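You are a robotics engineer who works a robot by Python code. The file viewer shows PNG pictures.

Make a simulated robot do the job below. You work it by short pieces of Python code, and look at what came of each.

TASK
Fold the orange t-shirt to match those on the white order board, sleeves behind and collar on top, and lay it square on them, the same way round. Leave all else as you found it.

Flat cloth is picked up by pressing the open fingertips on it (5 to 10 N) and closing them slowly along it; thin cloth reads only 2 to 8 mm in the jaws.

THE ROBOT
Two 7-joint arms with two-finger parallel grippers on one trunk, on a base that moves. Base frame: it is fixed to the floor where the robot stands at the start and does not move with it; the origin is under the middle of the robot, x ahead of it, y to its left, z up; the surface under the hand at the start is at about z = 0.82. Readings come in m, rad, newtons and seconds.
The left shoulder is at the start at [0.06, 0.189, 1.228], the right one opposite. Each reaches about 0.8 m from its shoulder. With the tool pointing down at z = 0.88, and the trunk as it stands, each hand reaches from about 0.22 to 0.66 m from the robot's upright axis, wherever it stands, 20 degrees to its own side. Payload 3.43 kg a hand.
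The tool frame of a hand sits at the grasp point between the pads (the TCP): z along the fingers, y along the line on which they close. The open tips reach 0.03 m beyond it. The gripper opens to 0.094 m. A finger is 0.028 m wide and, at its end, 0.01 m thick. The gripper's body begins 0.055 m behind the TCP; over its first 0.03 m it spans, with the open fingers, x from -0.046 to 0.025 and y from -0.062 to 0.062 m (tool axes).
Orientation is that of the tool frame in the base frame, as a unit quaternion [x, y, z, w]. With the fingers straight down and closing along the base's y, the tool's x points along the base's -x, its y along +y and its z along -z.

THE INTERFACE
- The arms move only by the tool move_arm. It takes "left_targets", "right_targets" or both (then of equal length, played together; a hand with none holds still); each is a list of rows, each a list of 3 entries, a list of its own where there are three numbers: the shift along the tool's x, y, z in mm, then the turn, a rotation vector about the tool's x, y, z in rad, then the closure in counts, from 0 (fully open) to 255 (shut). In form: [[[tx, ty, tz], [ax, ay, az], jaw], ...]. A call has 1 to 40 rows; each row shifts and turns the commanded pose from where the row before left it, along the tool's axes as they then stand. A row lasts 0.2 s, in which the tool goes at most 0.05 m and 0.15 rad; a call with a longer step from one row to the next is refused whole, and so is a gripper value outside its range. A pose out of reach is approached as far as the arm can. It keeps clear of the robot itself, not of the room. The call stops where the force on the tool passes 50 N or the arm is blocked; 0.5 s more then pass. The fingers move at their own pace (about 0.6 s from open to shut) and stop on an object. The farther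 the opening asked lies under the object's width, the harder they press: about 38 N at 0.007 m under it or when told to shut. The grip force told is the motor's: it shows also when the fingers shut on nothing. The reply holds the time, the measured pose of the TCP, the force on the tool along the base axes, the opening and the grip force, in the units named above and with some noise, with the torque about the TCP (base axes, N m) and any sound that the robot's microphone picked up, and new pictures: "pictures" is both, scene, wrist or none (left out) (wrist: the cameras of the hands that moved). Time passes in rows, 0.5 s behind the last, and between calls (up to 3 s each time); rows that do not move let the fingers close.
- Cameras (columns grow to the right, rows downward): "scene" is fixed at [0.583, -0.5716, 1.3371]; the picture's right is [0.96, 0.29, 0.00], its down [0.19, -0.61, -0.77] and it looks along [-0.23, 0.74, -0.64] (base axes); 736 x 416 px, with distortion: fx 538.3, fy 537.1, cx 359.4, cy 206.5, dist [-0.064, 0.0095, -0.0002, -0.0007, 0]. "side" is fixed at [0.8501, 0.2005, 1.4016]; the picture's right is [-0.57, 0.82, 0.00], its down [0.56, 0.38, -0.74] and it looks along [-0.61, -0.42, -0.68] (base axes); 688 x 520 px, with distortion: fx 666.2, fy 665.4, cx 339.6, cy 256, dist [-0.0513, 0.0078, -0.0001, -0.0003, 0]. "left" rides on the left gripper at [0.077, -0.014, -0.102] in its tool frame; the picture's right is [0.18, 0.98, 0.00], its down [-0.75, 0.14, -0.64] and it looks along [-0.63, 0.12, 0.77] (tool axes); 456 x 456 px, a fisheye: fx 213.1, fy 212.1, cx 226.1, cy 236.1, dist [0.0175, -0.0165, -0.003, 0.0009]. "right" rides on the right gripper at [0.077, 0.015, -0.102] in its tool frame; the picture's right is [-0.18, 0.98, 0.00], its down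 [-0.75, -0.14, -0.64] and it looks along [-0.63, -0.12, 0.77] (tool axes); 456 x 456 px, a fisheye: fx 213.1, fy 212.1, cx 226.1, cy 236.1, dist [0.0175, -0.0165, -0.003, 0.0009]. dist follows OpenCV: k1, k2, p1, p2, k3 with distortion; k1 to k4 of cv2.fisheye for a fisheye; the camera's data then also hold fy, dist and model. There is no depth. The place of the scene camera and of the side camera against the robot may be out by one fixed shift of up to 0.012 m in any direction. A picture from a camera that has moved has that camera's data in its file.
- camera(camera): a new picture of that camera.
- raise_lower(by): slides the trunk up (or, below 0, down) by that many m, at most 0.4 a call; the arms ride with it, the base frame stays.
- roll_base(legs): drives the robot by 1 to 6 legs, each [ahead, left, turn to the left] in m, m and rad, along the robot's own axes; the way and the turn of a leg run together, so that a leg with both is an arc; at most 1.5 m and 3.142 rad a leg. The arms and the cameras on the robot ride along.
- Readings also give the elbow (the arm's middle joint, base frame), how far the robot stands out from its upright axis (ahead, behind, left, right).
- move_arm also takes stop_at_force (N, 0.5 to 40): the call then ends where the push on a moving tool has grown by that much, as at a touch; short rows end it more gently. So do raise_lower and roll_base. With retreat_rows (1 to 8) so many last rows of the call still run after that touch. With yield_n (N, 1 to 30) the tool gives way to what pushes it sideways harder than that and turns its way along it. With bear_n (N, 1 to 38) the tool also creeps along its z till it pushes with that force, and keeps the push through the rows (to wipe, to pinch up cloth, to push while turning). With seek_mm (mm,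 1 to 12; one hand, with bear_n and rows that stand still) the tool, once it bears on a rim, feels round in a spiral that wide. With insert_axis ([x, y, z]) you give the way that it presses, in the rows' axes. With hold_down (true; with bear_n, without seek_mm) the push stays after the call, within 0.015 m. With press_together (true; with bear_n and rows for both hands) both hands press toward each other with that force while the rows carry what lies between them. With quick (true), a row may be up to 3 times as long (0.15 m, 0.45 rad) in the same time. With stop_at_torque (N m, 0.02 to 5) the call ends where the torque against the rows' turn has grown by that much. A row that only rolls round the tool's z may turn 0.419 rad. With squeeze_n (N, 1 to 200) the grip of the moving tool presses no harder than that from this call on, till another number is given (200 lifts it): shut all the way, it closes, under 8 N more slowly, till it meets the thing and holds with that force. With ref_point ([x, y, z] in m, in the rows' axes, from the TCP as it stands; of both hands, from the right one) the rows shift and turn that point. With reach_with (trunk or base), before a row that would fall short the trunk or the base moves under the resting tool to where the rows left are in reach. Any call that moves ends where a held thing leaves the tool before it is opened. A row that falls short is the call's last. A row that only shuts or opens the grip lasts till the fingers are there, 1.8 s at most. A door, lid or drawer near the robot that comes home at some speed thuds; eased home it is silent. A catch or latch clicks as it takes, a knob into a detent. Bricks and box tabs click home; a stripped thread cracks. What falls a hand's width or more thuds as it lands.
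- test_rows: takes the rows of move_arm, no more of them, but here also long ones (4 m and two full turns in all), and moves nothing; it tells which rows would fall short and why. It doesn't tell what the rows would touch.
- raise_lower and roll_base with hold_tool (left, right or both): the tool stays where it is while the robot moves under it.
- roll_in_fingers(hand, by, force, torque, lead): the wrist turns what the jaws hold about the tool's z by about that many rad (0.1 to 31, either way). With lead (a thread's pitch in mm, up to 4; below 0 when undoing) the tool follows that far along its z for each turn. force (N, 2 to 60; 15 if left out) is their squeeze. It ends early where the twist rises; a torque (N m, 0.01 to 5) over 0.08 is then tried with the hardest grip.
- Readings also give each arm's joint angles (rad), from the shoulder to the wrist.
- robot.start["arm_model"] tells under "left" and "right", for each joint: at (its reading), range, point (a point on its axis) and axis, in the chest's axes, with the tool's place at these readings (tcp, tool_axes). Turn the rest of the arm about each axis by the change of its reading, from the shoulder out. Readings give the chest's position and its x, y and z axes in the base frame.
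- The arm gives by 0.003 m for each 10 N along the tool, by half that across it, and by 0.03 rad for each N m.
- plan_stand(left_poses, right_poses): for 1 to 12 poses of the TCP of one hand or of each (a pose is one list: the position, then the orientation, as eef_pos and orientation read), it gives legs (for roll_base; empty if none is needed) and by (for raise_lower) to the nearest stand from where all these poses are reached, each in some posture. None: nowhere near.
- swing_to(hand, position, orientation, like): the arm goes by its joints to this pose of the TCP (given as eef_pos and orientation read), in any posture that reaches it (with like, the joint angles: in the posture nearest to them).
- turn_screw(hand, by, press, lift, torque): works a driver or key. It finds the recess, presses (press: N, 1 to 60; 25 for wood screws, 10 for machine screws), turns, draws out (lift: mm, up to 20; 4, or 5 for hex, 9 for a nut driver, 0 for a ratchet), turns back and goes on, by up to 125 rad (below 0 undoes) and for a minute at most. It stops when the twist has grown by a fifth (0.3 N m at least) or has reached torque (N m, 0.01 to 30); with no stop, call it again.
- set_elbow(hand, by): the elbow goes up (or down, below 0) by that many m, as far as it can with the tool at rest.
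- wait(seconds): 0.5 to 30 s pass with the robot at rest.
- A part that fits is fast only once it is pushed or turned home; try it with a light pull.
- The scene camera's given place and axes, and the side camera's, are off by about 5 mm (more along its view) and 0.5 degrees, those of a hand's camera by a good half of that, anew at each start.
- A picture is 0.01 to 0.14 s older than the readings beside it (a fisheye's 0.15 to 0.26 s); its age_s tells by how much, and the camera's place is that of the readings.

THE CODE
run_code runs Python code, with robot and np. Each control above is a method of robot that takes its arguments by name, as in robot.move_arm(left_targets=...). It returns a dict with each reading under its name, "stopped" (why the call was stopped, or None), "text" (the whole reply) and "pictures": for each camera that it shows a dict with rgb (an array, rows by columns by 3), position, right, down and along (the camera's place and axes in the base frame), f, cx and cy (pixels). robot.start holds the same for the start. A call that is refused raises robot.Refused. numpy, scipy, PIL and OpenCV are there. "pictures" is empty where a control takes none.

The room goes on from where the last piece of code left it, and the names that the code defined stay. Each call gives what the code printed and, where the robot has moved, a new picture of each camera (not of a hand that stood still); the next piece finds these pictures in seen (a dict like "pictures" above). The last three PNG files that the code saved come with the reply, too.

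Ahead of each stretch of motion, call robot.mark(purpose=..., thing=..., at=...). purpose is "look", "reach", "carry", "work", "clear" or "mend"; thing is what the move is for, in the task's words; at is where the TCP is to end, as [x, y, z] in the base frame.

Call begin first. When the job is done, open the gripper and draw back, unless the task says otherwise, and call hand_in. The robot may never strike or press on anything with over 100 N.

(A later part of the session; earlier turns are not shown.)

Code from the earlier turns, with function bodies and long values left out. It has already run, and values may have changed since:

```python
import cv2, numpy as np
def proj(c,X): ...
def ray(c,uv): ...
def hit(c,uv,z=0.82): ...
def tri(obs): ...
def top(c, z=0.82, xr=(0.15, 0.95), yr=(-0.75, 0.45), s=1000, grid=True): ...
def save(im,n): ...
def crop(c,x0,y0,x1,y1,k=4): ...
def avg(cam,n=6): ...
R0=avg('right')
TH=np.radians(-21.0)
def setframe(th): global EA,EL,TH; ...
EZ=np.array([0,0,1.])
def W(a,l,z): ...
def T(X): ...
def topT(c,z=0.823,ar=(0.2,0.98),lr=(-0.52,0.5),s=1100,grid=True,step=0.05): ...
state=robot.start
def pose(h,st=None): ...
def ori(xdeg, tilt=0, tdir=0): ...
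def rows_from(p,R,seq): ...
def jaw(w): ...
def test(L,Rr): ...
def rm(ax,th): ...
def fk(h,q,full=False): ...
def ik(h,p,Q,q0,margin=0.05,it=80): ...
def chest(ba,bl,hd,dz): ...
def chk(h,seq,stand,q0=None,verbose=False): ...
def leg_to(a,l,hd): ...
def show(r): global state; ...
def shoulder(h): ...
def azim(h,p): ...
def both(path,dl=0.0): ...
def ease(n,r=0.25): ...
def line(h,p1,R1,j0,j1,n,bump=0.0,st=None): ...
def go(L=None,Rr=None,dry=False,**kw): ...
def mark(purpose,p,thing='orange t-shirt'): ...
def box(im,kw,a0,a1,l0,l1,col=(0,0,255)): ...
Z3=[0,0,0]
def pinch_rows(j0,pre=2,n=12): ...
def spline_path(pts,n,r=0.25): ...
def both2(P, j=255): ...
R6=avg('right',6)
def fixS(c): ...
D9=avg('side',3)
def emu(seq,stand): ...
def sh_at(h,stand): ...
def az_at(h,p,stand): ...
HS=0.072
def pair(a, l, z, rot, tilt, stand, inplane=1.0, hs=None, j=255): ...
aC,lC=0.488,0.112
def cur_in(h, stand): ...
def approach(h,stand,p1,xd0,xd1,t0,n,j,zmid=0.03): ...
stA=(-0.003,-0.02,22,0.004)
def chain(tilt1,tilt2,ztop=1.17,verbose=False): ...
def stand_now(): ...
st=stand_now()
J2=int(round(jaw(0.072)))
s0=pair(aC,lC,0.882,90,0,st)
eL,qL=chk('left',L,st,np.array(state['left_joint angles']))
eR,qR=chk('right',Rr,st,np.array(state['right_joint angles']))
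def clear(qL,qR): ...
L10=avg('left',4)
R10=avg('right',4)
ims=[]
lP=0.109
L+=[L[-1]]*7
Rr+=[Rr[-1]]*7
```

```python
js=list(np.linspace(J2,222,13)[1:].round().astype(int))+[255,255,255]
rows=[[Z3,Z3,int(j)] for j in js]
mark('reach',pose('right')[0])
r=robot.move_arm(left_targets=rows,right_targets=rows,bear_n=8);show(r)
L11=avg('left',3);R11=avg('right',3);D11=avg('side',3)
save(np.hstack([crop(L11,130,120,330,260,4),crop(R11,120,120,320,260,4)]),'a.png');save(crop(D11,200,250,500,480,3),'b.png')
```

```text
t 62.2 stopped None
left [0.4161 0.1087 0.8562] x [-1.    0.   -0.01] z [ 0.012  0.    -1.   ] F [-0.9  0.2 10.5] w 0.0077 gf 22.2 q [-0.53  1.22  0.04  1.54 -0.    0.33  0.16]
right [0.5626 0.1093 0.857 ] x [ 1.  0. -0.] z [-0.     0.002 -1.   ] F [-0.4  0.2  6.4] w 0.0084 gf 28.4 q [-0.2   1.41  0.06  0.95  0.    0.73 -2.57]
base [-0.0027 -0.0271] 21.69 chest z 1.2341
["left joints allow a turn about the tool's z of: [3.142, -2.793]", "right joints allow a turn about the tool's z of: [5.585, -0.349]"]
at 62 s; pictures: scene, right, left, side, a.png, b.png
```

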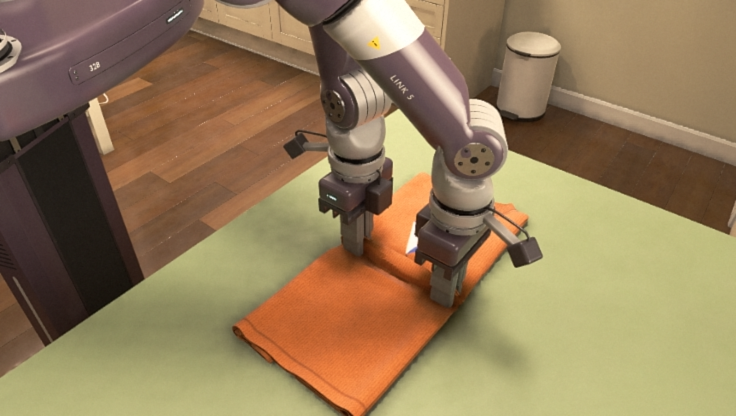

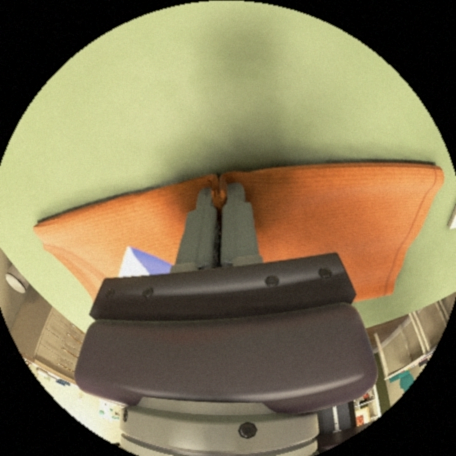

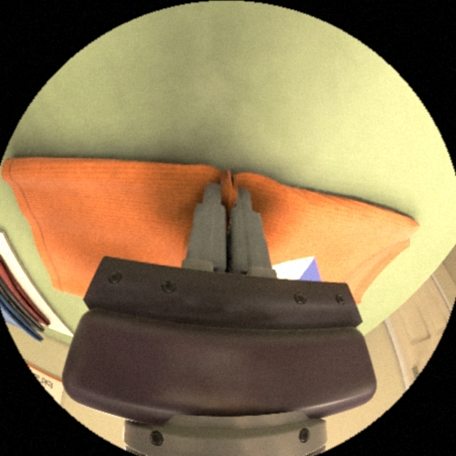

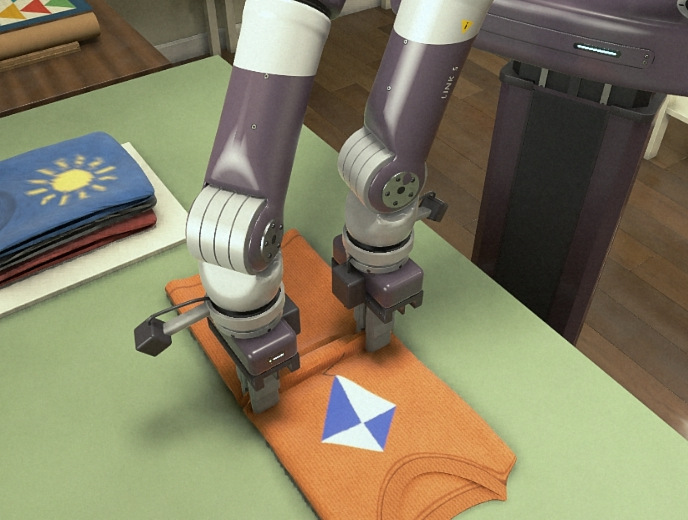

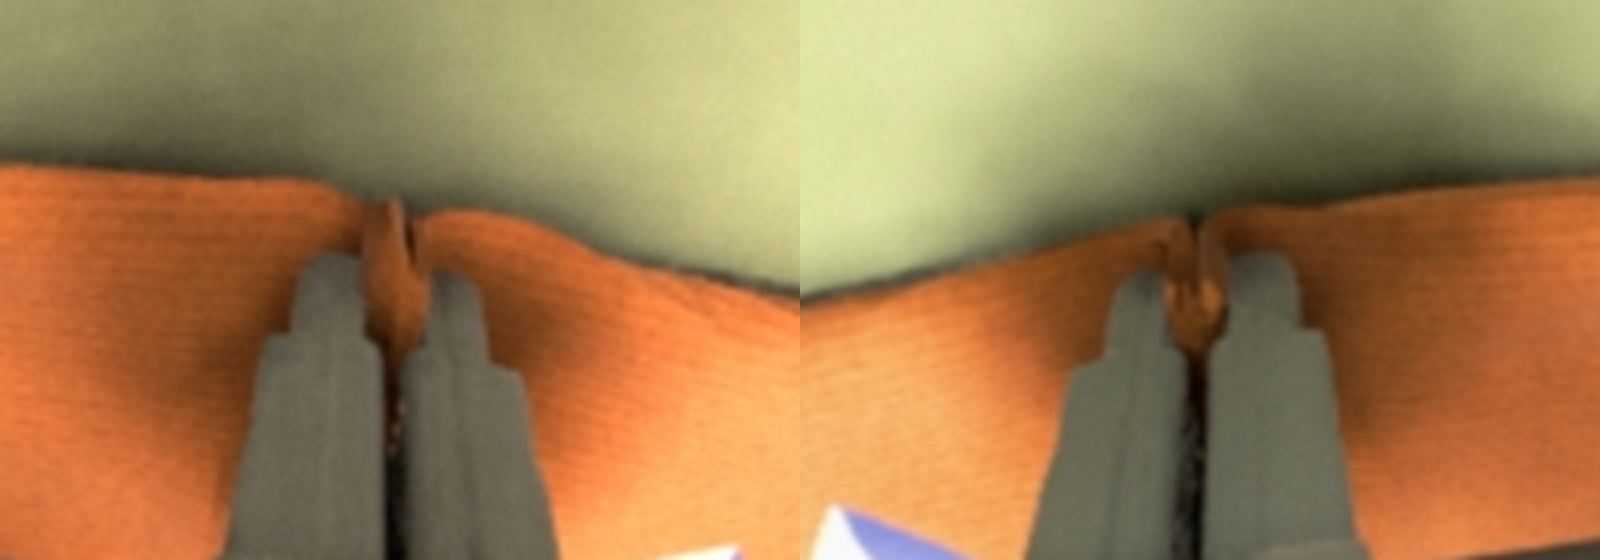

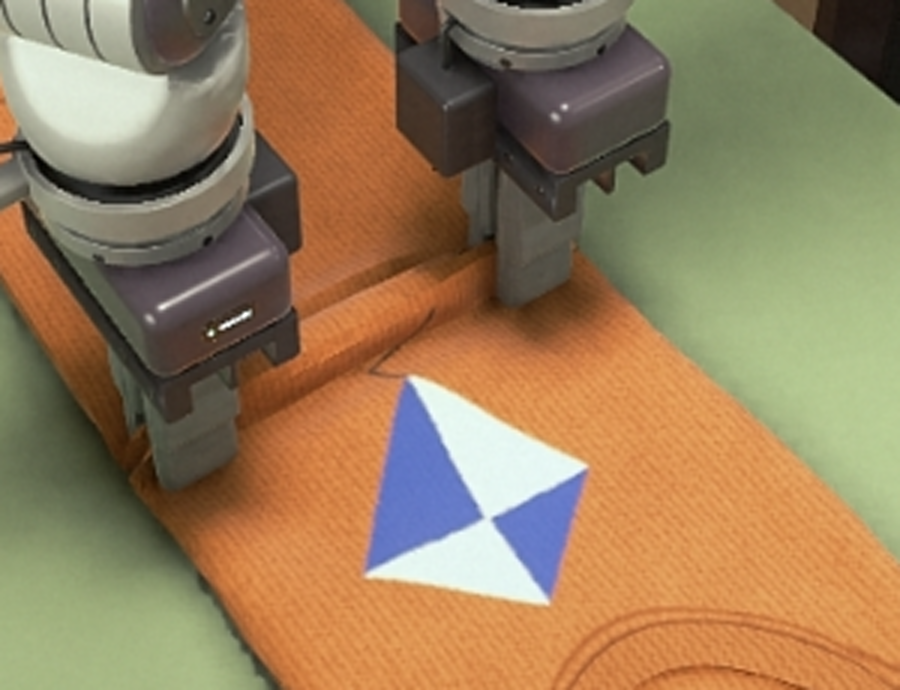

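```python
def shift(h,d,n,j=255):
    p,R=pose(h); return [(p+np.asarray(d)*s,R,j) for s in ease(n)]
L=shift('left',EZ*0.150-EA*0.001,10);Rr=shift('right',EZ*0.149+EA*0.001,10)
go(L,Rr,dry=True)
mark('work',pose('left')[0]+EZ*0.315)
r=go(L,Rr,pictures='both')
mid=r['pictures']
ok=r['stopped'] is None and min(r['left_grip_width'],r['right_grip_width'])>0.005
if ok:
    show(robot.raise_lower(by=0.165))
save(np.hstack([mid['left']['rgb'],mid['right']['rgb']]),'a.png');save(mid['side']['rgb'] if 'side' in mid else mid['scene']['rgb'],'b.png')
```

```text
left_targets 10 max step 18.6 0.0
right_targets 10 max step 18.4 0.0
every row is in reach
left_targets 10 max step 18.6 0.0
right_targets 10 max step 18.4 0.0
t 64.7 stopped None
left [0.4158 0.1092 1.0034] x [-1.    0.   -0.01] z [ 0.008 -0.001 -1.   ] F [ 0.4 -0.1  0. ] w 0.0074 gf 21.8 q [-0.53  0.84 -0.    1.74 -0.    0.55  0.15]
right [0.5635 0.1095 1.0022] x [ 1.  0. -0.] z [-0.     0.002 -1.   ] F [ 0.   0.5 -0.5] w 0.0084 gf 28.3 q [-0.2   1.04  0.06  1.18  0.    0.87 -2.57]
base [-0.0027 -0.0271] 21.69 chest z 1.234
["left joints allow a turn about the tool's z of: [3.142, -2.793]", "right joints allow a turn about the tool's z of: [5.585, -0.349]"]
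t 67.4 stopped None
left [0.4164 0.1095 1.1665] x [-1.    0.   -0.01] z [ 0.008 -0.001 -1.   ] F [0.5 0.2 0.1] w 0.0074 gf 21.3 q [-0.53  0.85 -0.01  1.74 -0.    0.55  0.15]
right [0.5643 0.1093 1.1657] x [ 1.  0. -0.] z [-0.002 -0.    -1.   ] F [ 0.1  0.5 -0.5] w 0.0084 gf 27.4 q [-0.2   1.05  0.04  1.18  0.    0.87 -2.57]
base [-0.0027 -0.0271] 21.69 chest z 1.3995
[]
at 68 s; pictures: scene, right, left, side, a.png, b.png
```

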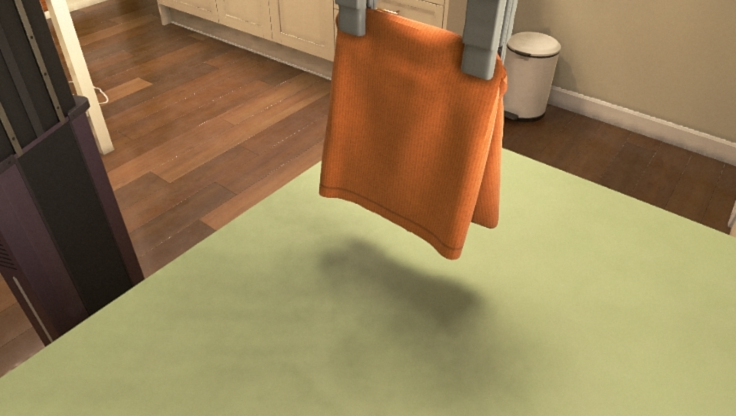

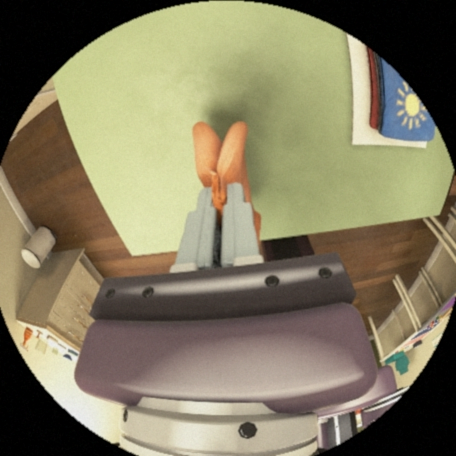

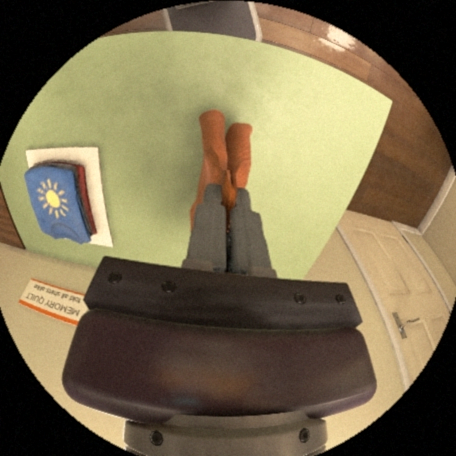

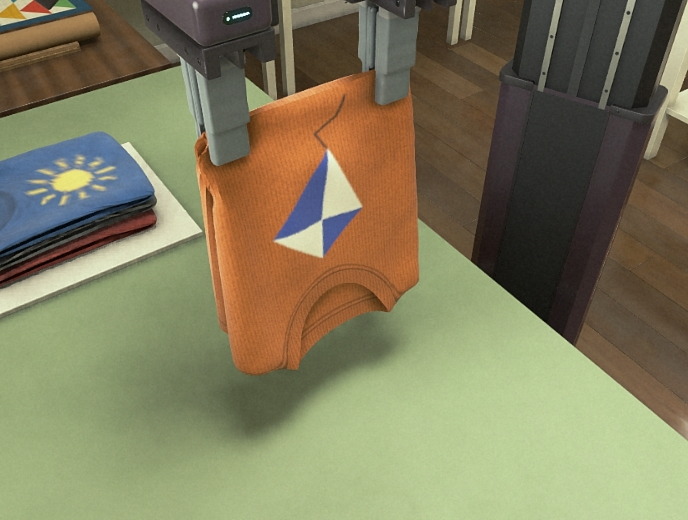

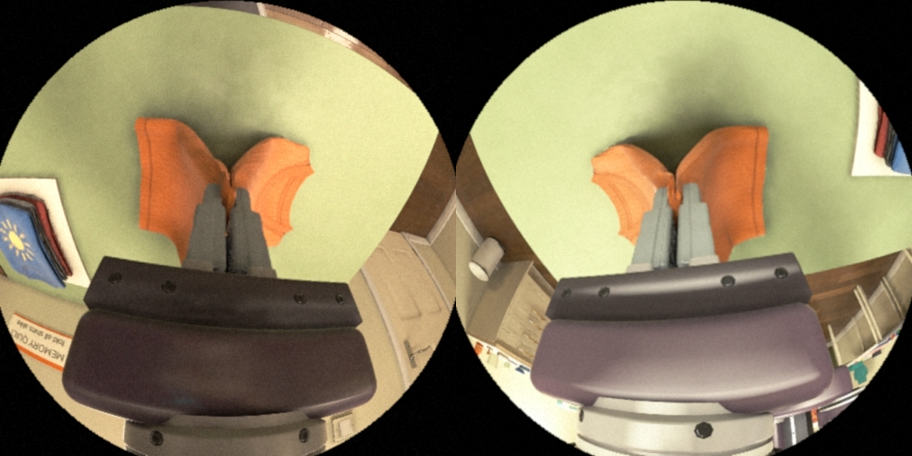

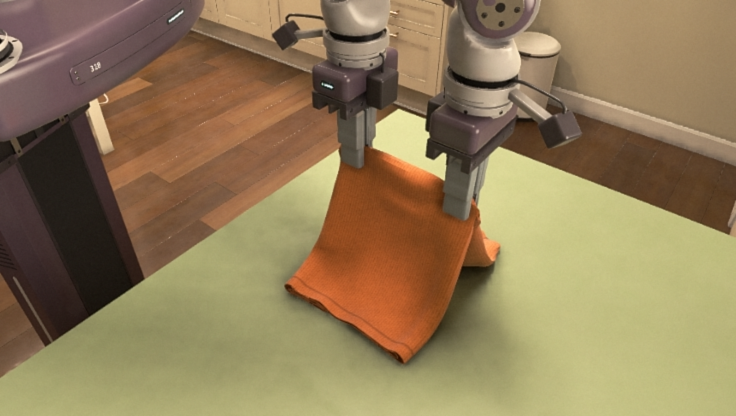

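```python
L12=avg('left',4);R12=avg('right',4);S12=fixS(avg('scene',3));D12=avg('side',3)
def hitl(c,uv,l):
    d=ray(c,uv); return T(c['position']+d*(l-c['position']@EL)/(d@EL)).round(3)
print('collar tips',hitl(D12,(297,370),0.135),hitl(D12,(392,310),0.135),'shoulders',hitl(D12,(245,374),0.135),hitl(D12,(417,283),0.135))
print('hem',hitl(S12,(321,195),0.08),hitl(S12,(455,260),0.08))
print('far hem',[T(x).round(3) if i==0 else np.round(x,3) for i,x in enumerate(tri([(S12,(455,259)),(R12,(241,123))]))])
print('near hem',[T(x).round(3) if i==0 else np.round(x,3) for i,x in enumerate(tri([(S12,(322,194)),(L12,(211,112))]))])
print('far sh',[T(x).round(3) if i==0 else np.round(x,3) for i,x in enumerate(tri([(S12,(494,227)),(R12,(200,123)),(D12,(243,372))]))])
def blob(c,x0,y0,x1,y1):
    im=c['rgb'][y0:y1,x0:x1].astype(int); m=((im[...,0]-im[...,2])>55)&(im[...,0]>190)&(im[...,1]>190)
    m=cv2.morphologyEx(m.astype(np.uint8),cv2.MORPH_OPEN,np.ones((4,4),np.uint8))
    n,lab,stt,cen=cv2.connectedComponentsWithStats(m); k=1+np.argmax(stt[1:,4]); return cen[k]+[x0,y0]
obs=[(D12,blob(D12,45,160,100,200)),(R6,blob(R6,140,45,172,78)),(L12,blob(L12,40,182,66,216)),(R12,blob(R12,400,90,428,120)),(R0,blob(R0,72,250,100,278))]
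X,e=tri(obs);print('sun',T(X).round(4),np.round(e,4),[T(hit(c,u,X[2]))[:2].round(4) for c,u in obs])
kw=dict(ar=(0.44,0.88),lr=(-0.5,-0.12),s=2000,step=0.02)
save(np.hstack([topT(L12,X[2],**kw),topT(R12,X[2],**kw)]),'a.png')
save(np.hstack([crop(L12,160,90,300,260,4),crop(R12,160,90,300,260,4)]),'b.png')
```

```text
collar tips [0.529 0.135 0.879] [0.413 0.135 0.895] shoulders [0.583 0.135 0.913] [0.382 0.135 0.917]
hem [0.383 0.08  0.918] [0.577 0.08  0.921]
far hem [array([0.577, 0.083, 0.92 ]), array([0.002, 0.002])]
near hem [array([0.385, 0.079, 0.92 ]), array([0.001, 0.001])]
far sh [array([0.59 , 0.145, 0.931]), array([0.001, 0.003, 0.002])]
sun [ 0.6136 -0.3033  0.8841] [0.0054 0.0008 0.0059 0.0024 0.0036] [array([ 0.6128, -0.2941]), array([ 0.614 , -0.3041]), array([ 0.6187, -0.3113]), array([ 0.6132, -0.3068]), array([ 0.61  , -0.2983])]
at 68 s; pictures: a.png, b.png
```

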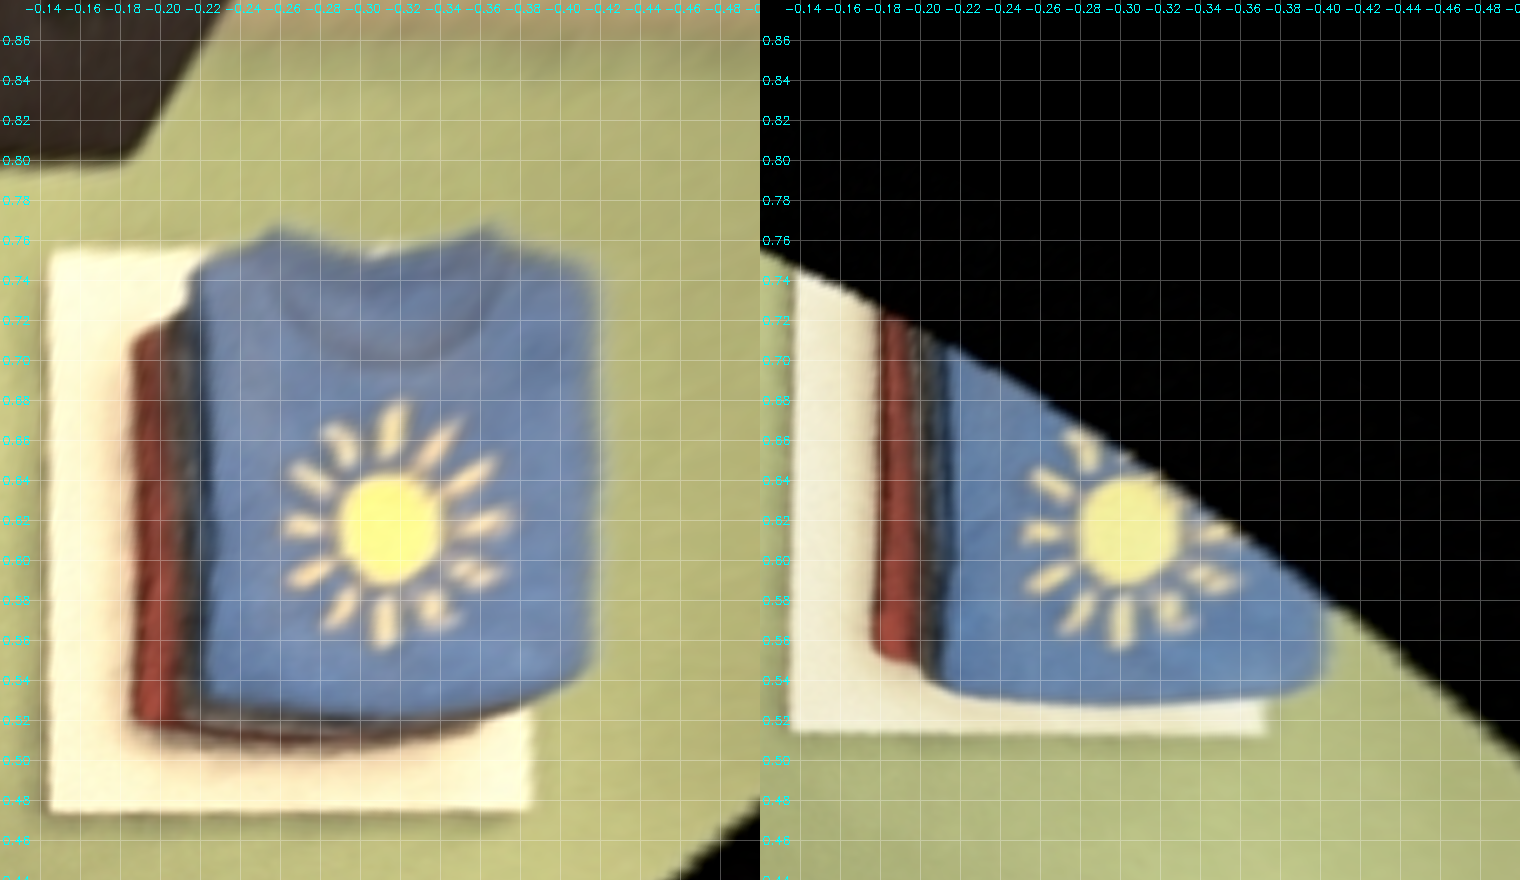

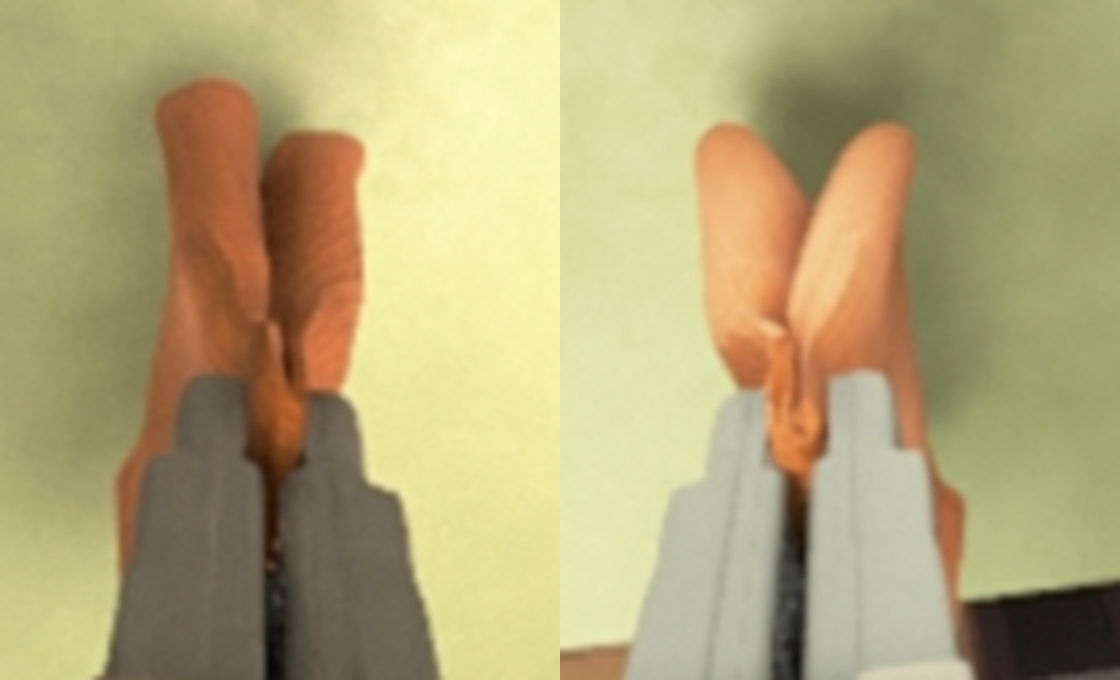

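```python
lS=-0.305
mark('carry',W(0.53,lS+0.073,0.915))
lg=leg_to(0.003,lS,0);print(lg)
show(robot.roll_base(legs=[lg]))
```

```text
[-0.04698982230910227, -0.2756906520872072, -0.3785191429188092]
t 70.8 stopped None
left [ 0.4393 -0.3452  1.1673] x [-0.92  0.38 -0.01] z [ 0.006 -0.002 -1.   ] F [-0.2 -0.1  0. ] w 0.0072 gf 21.2 q [-0.53  0.85 -0.01  1.74 -0.    0.55  0.15]
right [ 0.5753 -0.4012  1.1665] x [ 0.92 -0.38 -0.  ] z [-0.004  0.    -1.   ] F [ 0.3  0.2 -0.7] w 0.0084 gf 27.0 q [-0.2   1.05  0.04  1.18 -0.    0.87 -2.56]
base [ 0.0013 -0.3061] -0.89 chest z 1.3996
[]
at 71 s; pictures: scene, right, left, side
```

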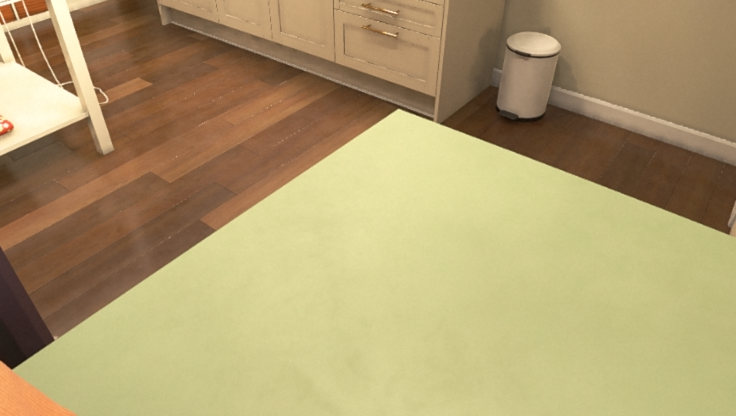

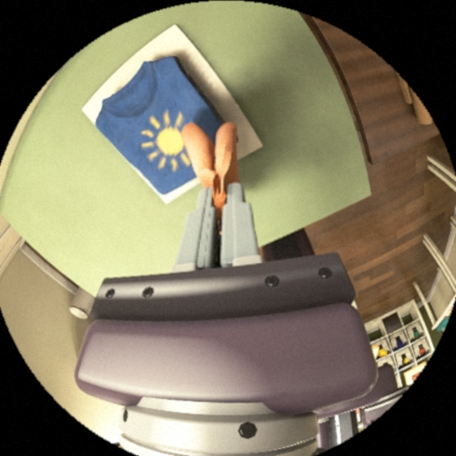

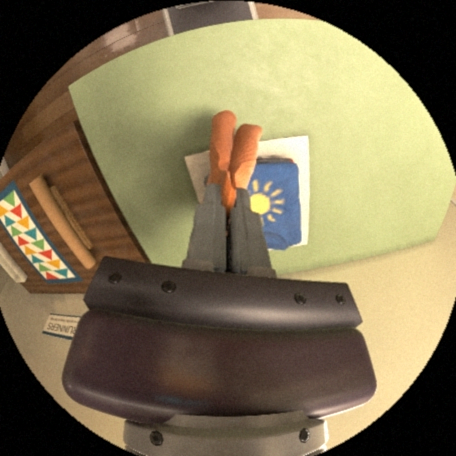

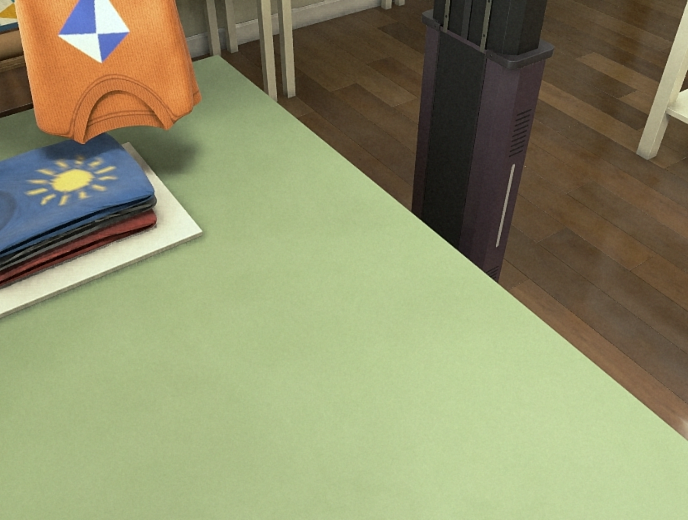

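```python
L13=avg('left',4);R13=avg('right',4)
obs=[(R6,blob(R6,140,45,172,78)),(L12,blob(L12,40,182,66,216)),(R12,blob(R12,400,90,428,120)),(R13,blob(R13,150,122,188,160)),(L13,blob(L13,246,190,276,220))]
X,e=tri(obs);print('sun',T(X).round(4),np.round(e,4),[T(hit(c,u,0.884))[:2].round(4) for c,u in obs])
kw=dict(ar=(0.44,0.88),lr=(-0.5,-0.12),s=2000,step=0.02)
save(np.hstack([topT(L13,0.882,**kw),topT(R13,0.882,**kw)]),'a.png')
st=stand_now()
pl,pr=T(pose('left')[0]),T(pose('right')[0]); c0=(pl+pr)/2; d=pl-pr; hs=np.hypot(d[0],d[1])/2; rot0=np.degrees(np.arctan2(d[1],d[0]))-90
print(c0,hs,rot0)
HS=hs
```

```text
sun [ 0.6134 -0.3057  0.8854] [0.0018 0.0039 0.0001 0.0013 0.0039] [array([ 0.6141, -0.3041]), array([ 0.6188, -0.3114]), array([ 0.6132, -0.3069]), array([ 0.6143, -0.306 ]), array([ 0.6096, -0.3057])]
[ 0.50728399 -0.37319299  1.1669    ] 0.07353334277727351 67.62556225386408
at 73 s; pictures: a.png
```

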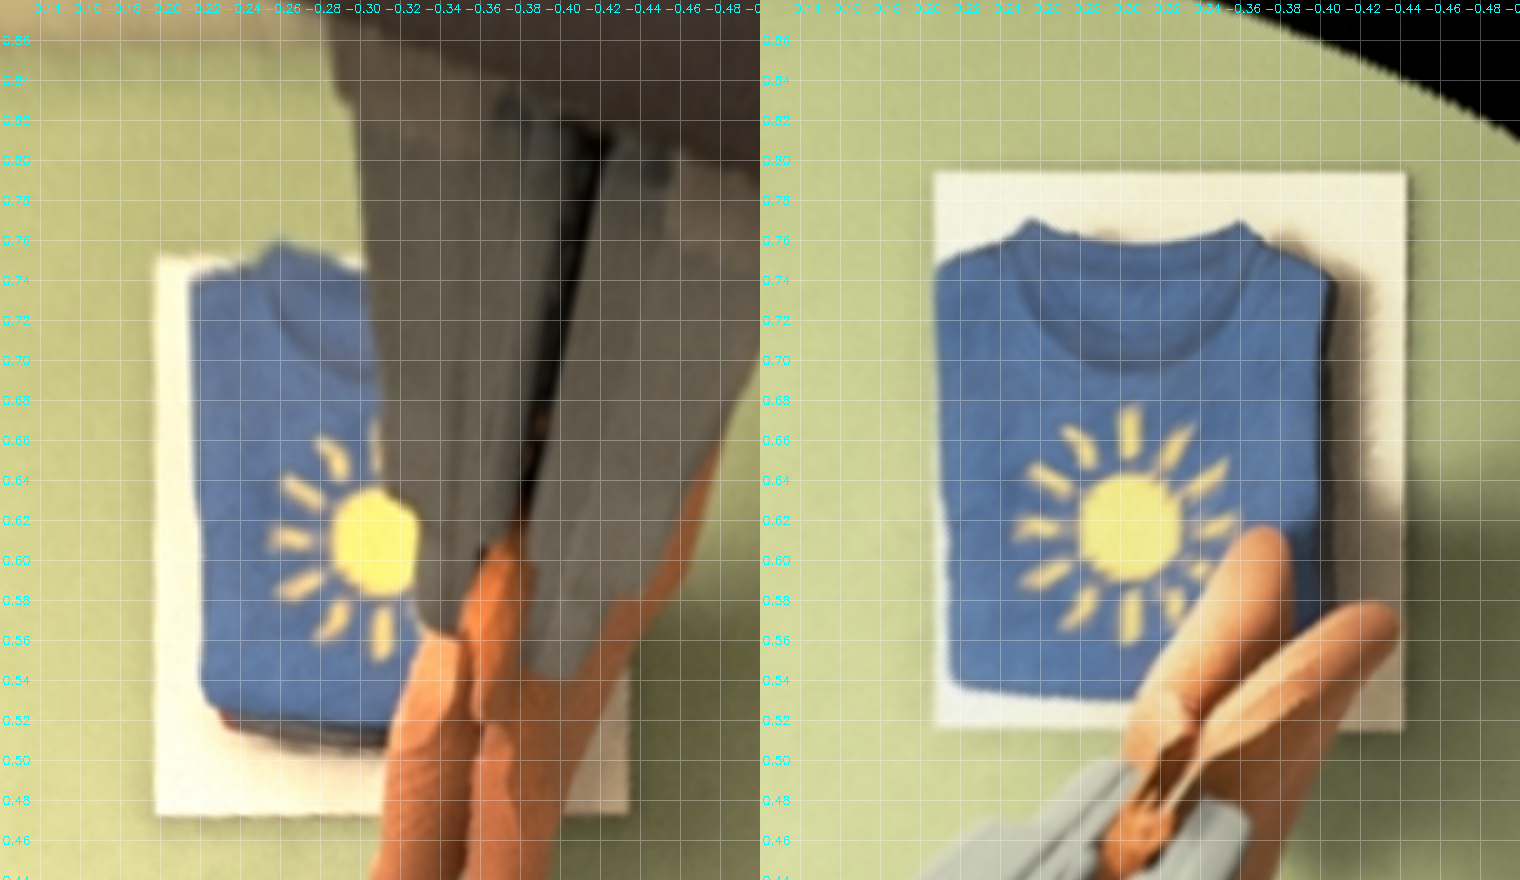

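```python
def sm(x): x=np.clip(x,0,1); return x*x*(3-2*x)
lT=-0.3065
N=32; L=[];Rr=[]
for u in (np.arange(N)+1)/N:
    s1=sm(u/0.55); s2=sm((u-0.33)/0.67); t=70*s2
    a=c0[0]+0.03*s1+(0.760-c0[0]-0.03)*s2; l=c0[1]+(lT-c0[1])*s1; z=c0[2]+0.008*s1-0.038*s2**2
    x,y=pair(a,l,z,rot0*(1-s1),t,st,inplane=float(np.clip((70-t)/(70-42),0,1))); L.append(x);Rr.append(y)
eL,qL=chk('left',L,st,np.array(state['left_joint angles']));eR,qR=chk('right',Rr,st,np.array(state['right_joint angles']))
print(clear(qL,qR),eL.max(),eR.max(),qL[-1].round(2),qR[-1].round(2))
k=dict(left_targets=rows_from(*pose('left'),L),right_targets=rows_from(*pose('right'),Rr))
txt=robot.test_rows(**k)['text'];print(txt)
if 'every row is in reach' in txt:
    mark('carry',L[-1][0])
    r=go(L,Rr)
    L14=avg('left',4);R14=avg('right',4);D14=avg('side',3)
    save(np.hstack([crop(L14,0,0,456,300,2),crop(R14,0,0,456,300,2)]),'a.png')
```

```text
[0.104 0.106 0.11  0.114 0.119 0.125 0.131 0.136 0.14  0.144 0.146 0.147
 0.147 0.147 0.147 0.147 0.147 0.147 0.147 0.147 0.147 0.147 0.147 0.147
 0.147 0.147 0.147 0.147 0.147 0.147 0.147 0.147] 0.0004764290160573136 0.00043907118693203075 [-0.21  1.52 -0.07  1.02  0.4  -0.57 -1.83] [-0.24  1.47  0.08  0.86  0.43 -0.52 -1.87]
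every row is in reach
left_targets 32 max step 15.8 0.1
right_targets 32 max step 15.8 0.1
t 81.1 stopped None
left [ 0.7604 -0.2321  1.1369] x [0. 1. 0.] z [ 0.939 -0.003 -0.343] F [ 1.9  0.6 -0.5] w 0.007 gf 19.6 q [-0.21  1.45  0.    1.03  0.37 -0.59 -1.81]
right [ 0.7595 -0.3797  1.1368] x [-0. -1. -0.] z [ 0.938 -0.001 -0.347] F [ 0.6  1.7 -0.4] w 0.0077 gf 25.2 q [-0.24  1.48 -0.    0.98  0.41 -0.56 -1.84]
base [ 0.0013 -0.3059] -0.89 chest z 1.3997
["left joints allow a turn about the tool's z of: [1.047, -4.887]", "right joints allow a turn about the tool's z of: [4.887, -1.047]"]
at 81 s; pictures: scene, right, left, side, a.png
```

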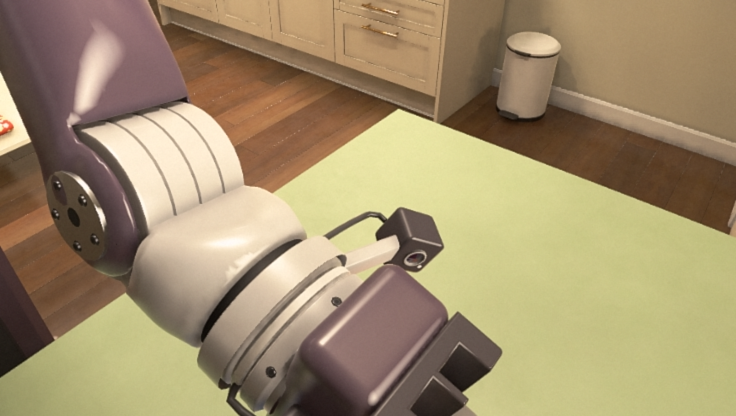

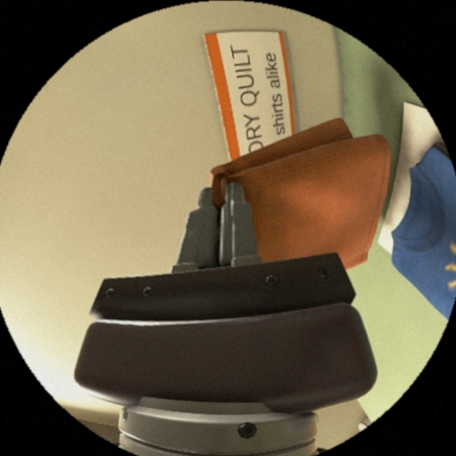

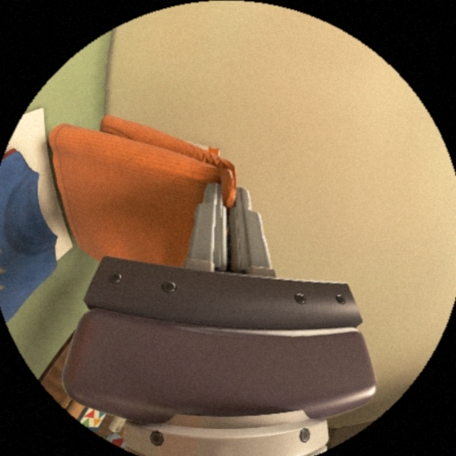

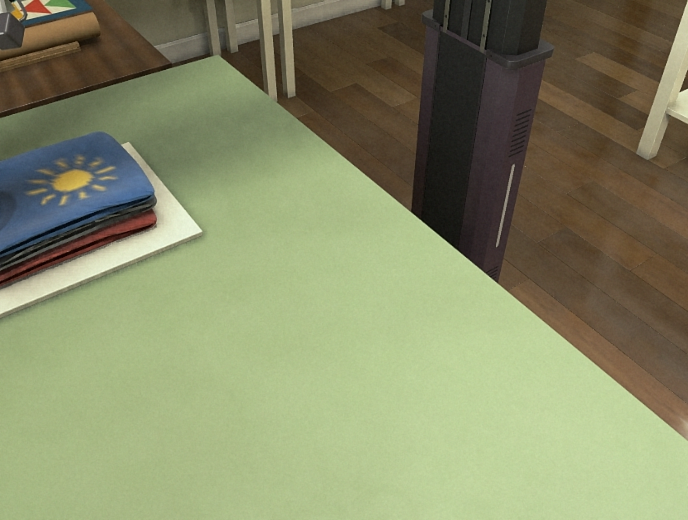

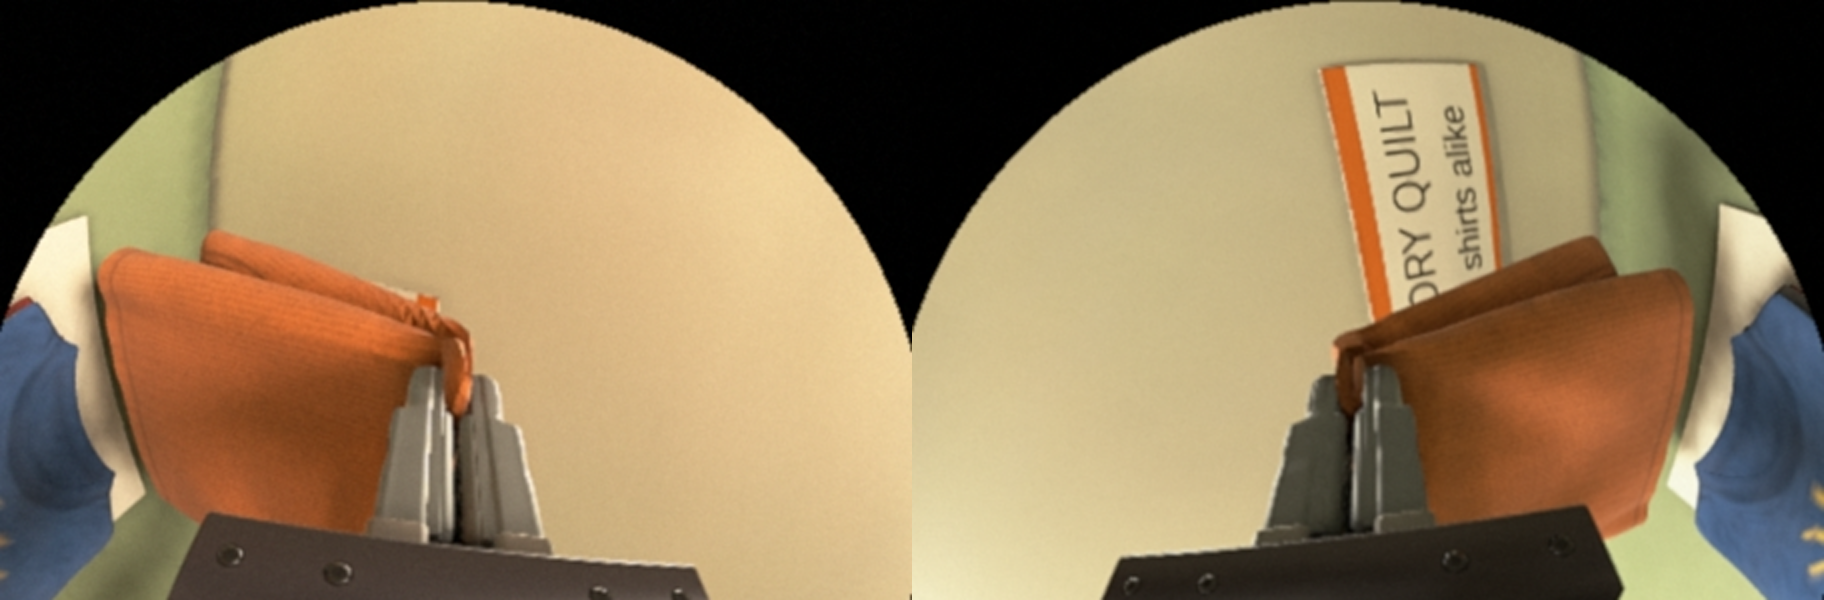

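```python
def pt(n,o):
    X,e=tri(o);print(n,T(X).round(3),np.round(e,4))
pt('blue tip left',[(L14,(38.5,173)),(R14,(392,234))])
pt('blue tip right',[(R14,(410,168)),(L14,(57,236))])
pt('hem left',[(L14,(50,135)),(R14,(367,258))])
pt('hem right',[(R14,(389,145)),(L14,(82,250))])
print('hem l',hitl(L14,(51,131),-0.21),'hem r',hitl(R14,(388,141),-0.40),'sh l',hitl(L14,(103,118),-0.205),'sh r',hitl(R14,(345,120),-0.405))
```

```text
blue tip left [ 0.767 -0.254  0.891] [0.0023 0.0023]
blue tip right [ 0.768 -0.36   0.887] [0.0029 0.0029]
hem left [ 0.78  -0.207  0.919] [0.0034 0.0034]
hem right [ 0.787 -0.388  0.921] [0.0033 0.0033]
hem l [ 0.798 -0.21   0.879] hem r [ 0.776 -0.4    0.95 ] sh l [ 0.856 -0.205  0.925] sh r [ 0.853 -0.405  0.934]
at 81 s; pictures: none, as the robot has not moved
```

```python
P=spline_path([(0.760,1.137,70),(0.743,1.108,69),(0.64,1.015,62),(0.56,0.942,56),(0.535,0.923,55)],26)
S=[pair(a,-0.307,z,0,t,st,inplane=0) for a,z,t in P]; L=[s[0] for s in S];Rr=[s[1] for s in S]
eL,qL=chk('left',L,st,np.array(state['left_joint angles']));eR,qR=chk('right',Rr,st,np.array(state['right_joint angles']))
print(clear(qL,qR).min(),eL.max(),eR.max())
k=dict(left_targets=rows_from(*pose('left'),L),right_targets=rows_from(*pose('right'),Rr))
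txt=robot.test_rows(**k)['text'];print(txt)
if 'every row is in reach' in txt:
    mark('carry',L[-1][0])
    r=go(L,Rr)
    L15=avg('left',4);R15=avg('right',4);D15=avg('side',3)
    save(np.hstack([crop(L15,100,60,400,290,3),crop(R15,60,60,360,290,3)]),'a.png')
    save(crop(D15,0,60,260,340,4),'b.png')
    kw=dict(ar=(0.44,0.88),lr=(-0.5,-0.12),s=1400,step=0.02)
    save(np.hstack([topT(c,0.90,**kw) for c in (L15,R15,D15)]),'c.png')
```

```text
0.147 0.00034281218510672656 0.0002928479777178422
every row is in reach
left_targets 26 max step 15.3 0.016
right_targets 26 max step 15.3 0.016
t 87.5 stopped None
left [ 0.5348 -0.2345  0.9225] x [0. 1. 0.] z [ 0.821 -0.002 -0.571] F [2.5 0.1 1.2] w 0.007 gf 20.0 q [-0.35  1.58  0.34  1.26  0.36 -1.   -1.56]
right [ 0.5359 -0.3818  0.9229] x [-0. -1.  0.] z [ 0.826 -0.006 -0.564] F [2.2 1.2 2.4] w 0.0077 gf 25.0 q [-0.38  1.6   0.3   1.26  0.36 -0.99 -1.57]
base [ 0.0014 -0.306 ] -0.89 chest z 1.3998
["left joints allow a turn about the tool's z of: [1.396, -4.538]", "right joints allow a turn about the tool's z of: [4.538, -1.396]"]
at 87 s; pictures: scene, right, left, side, a.png, b.png, c.png
```

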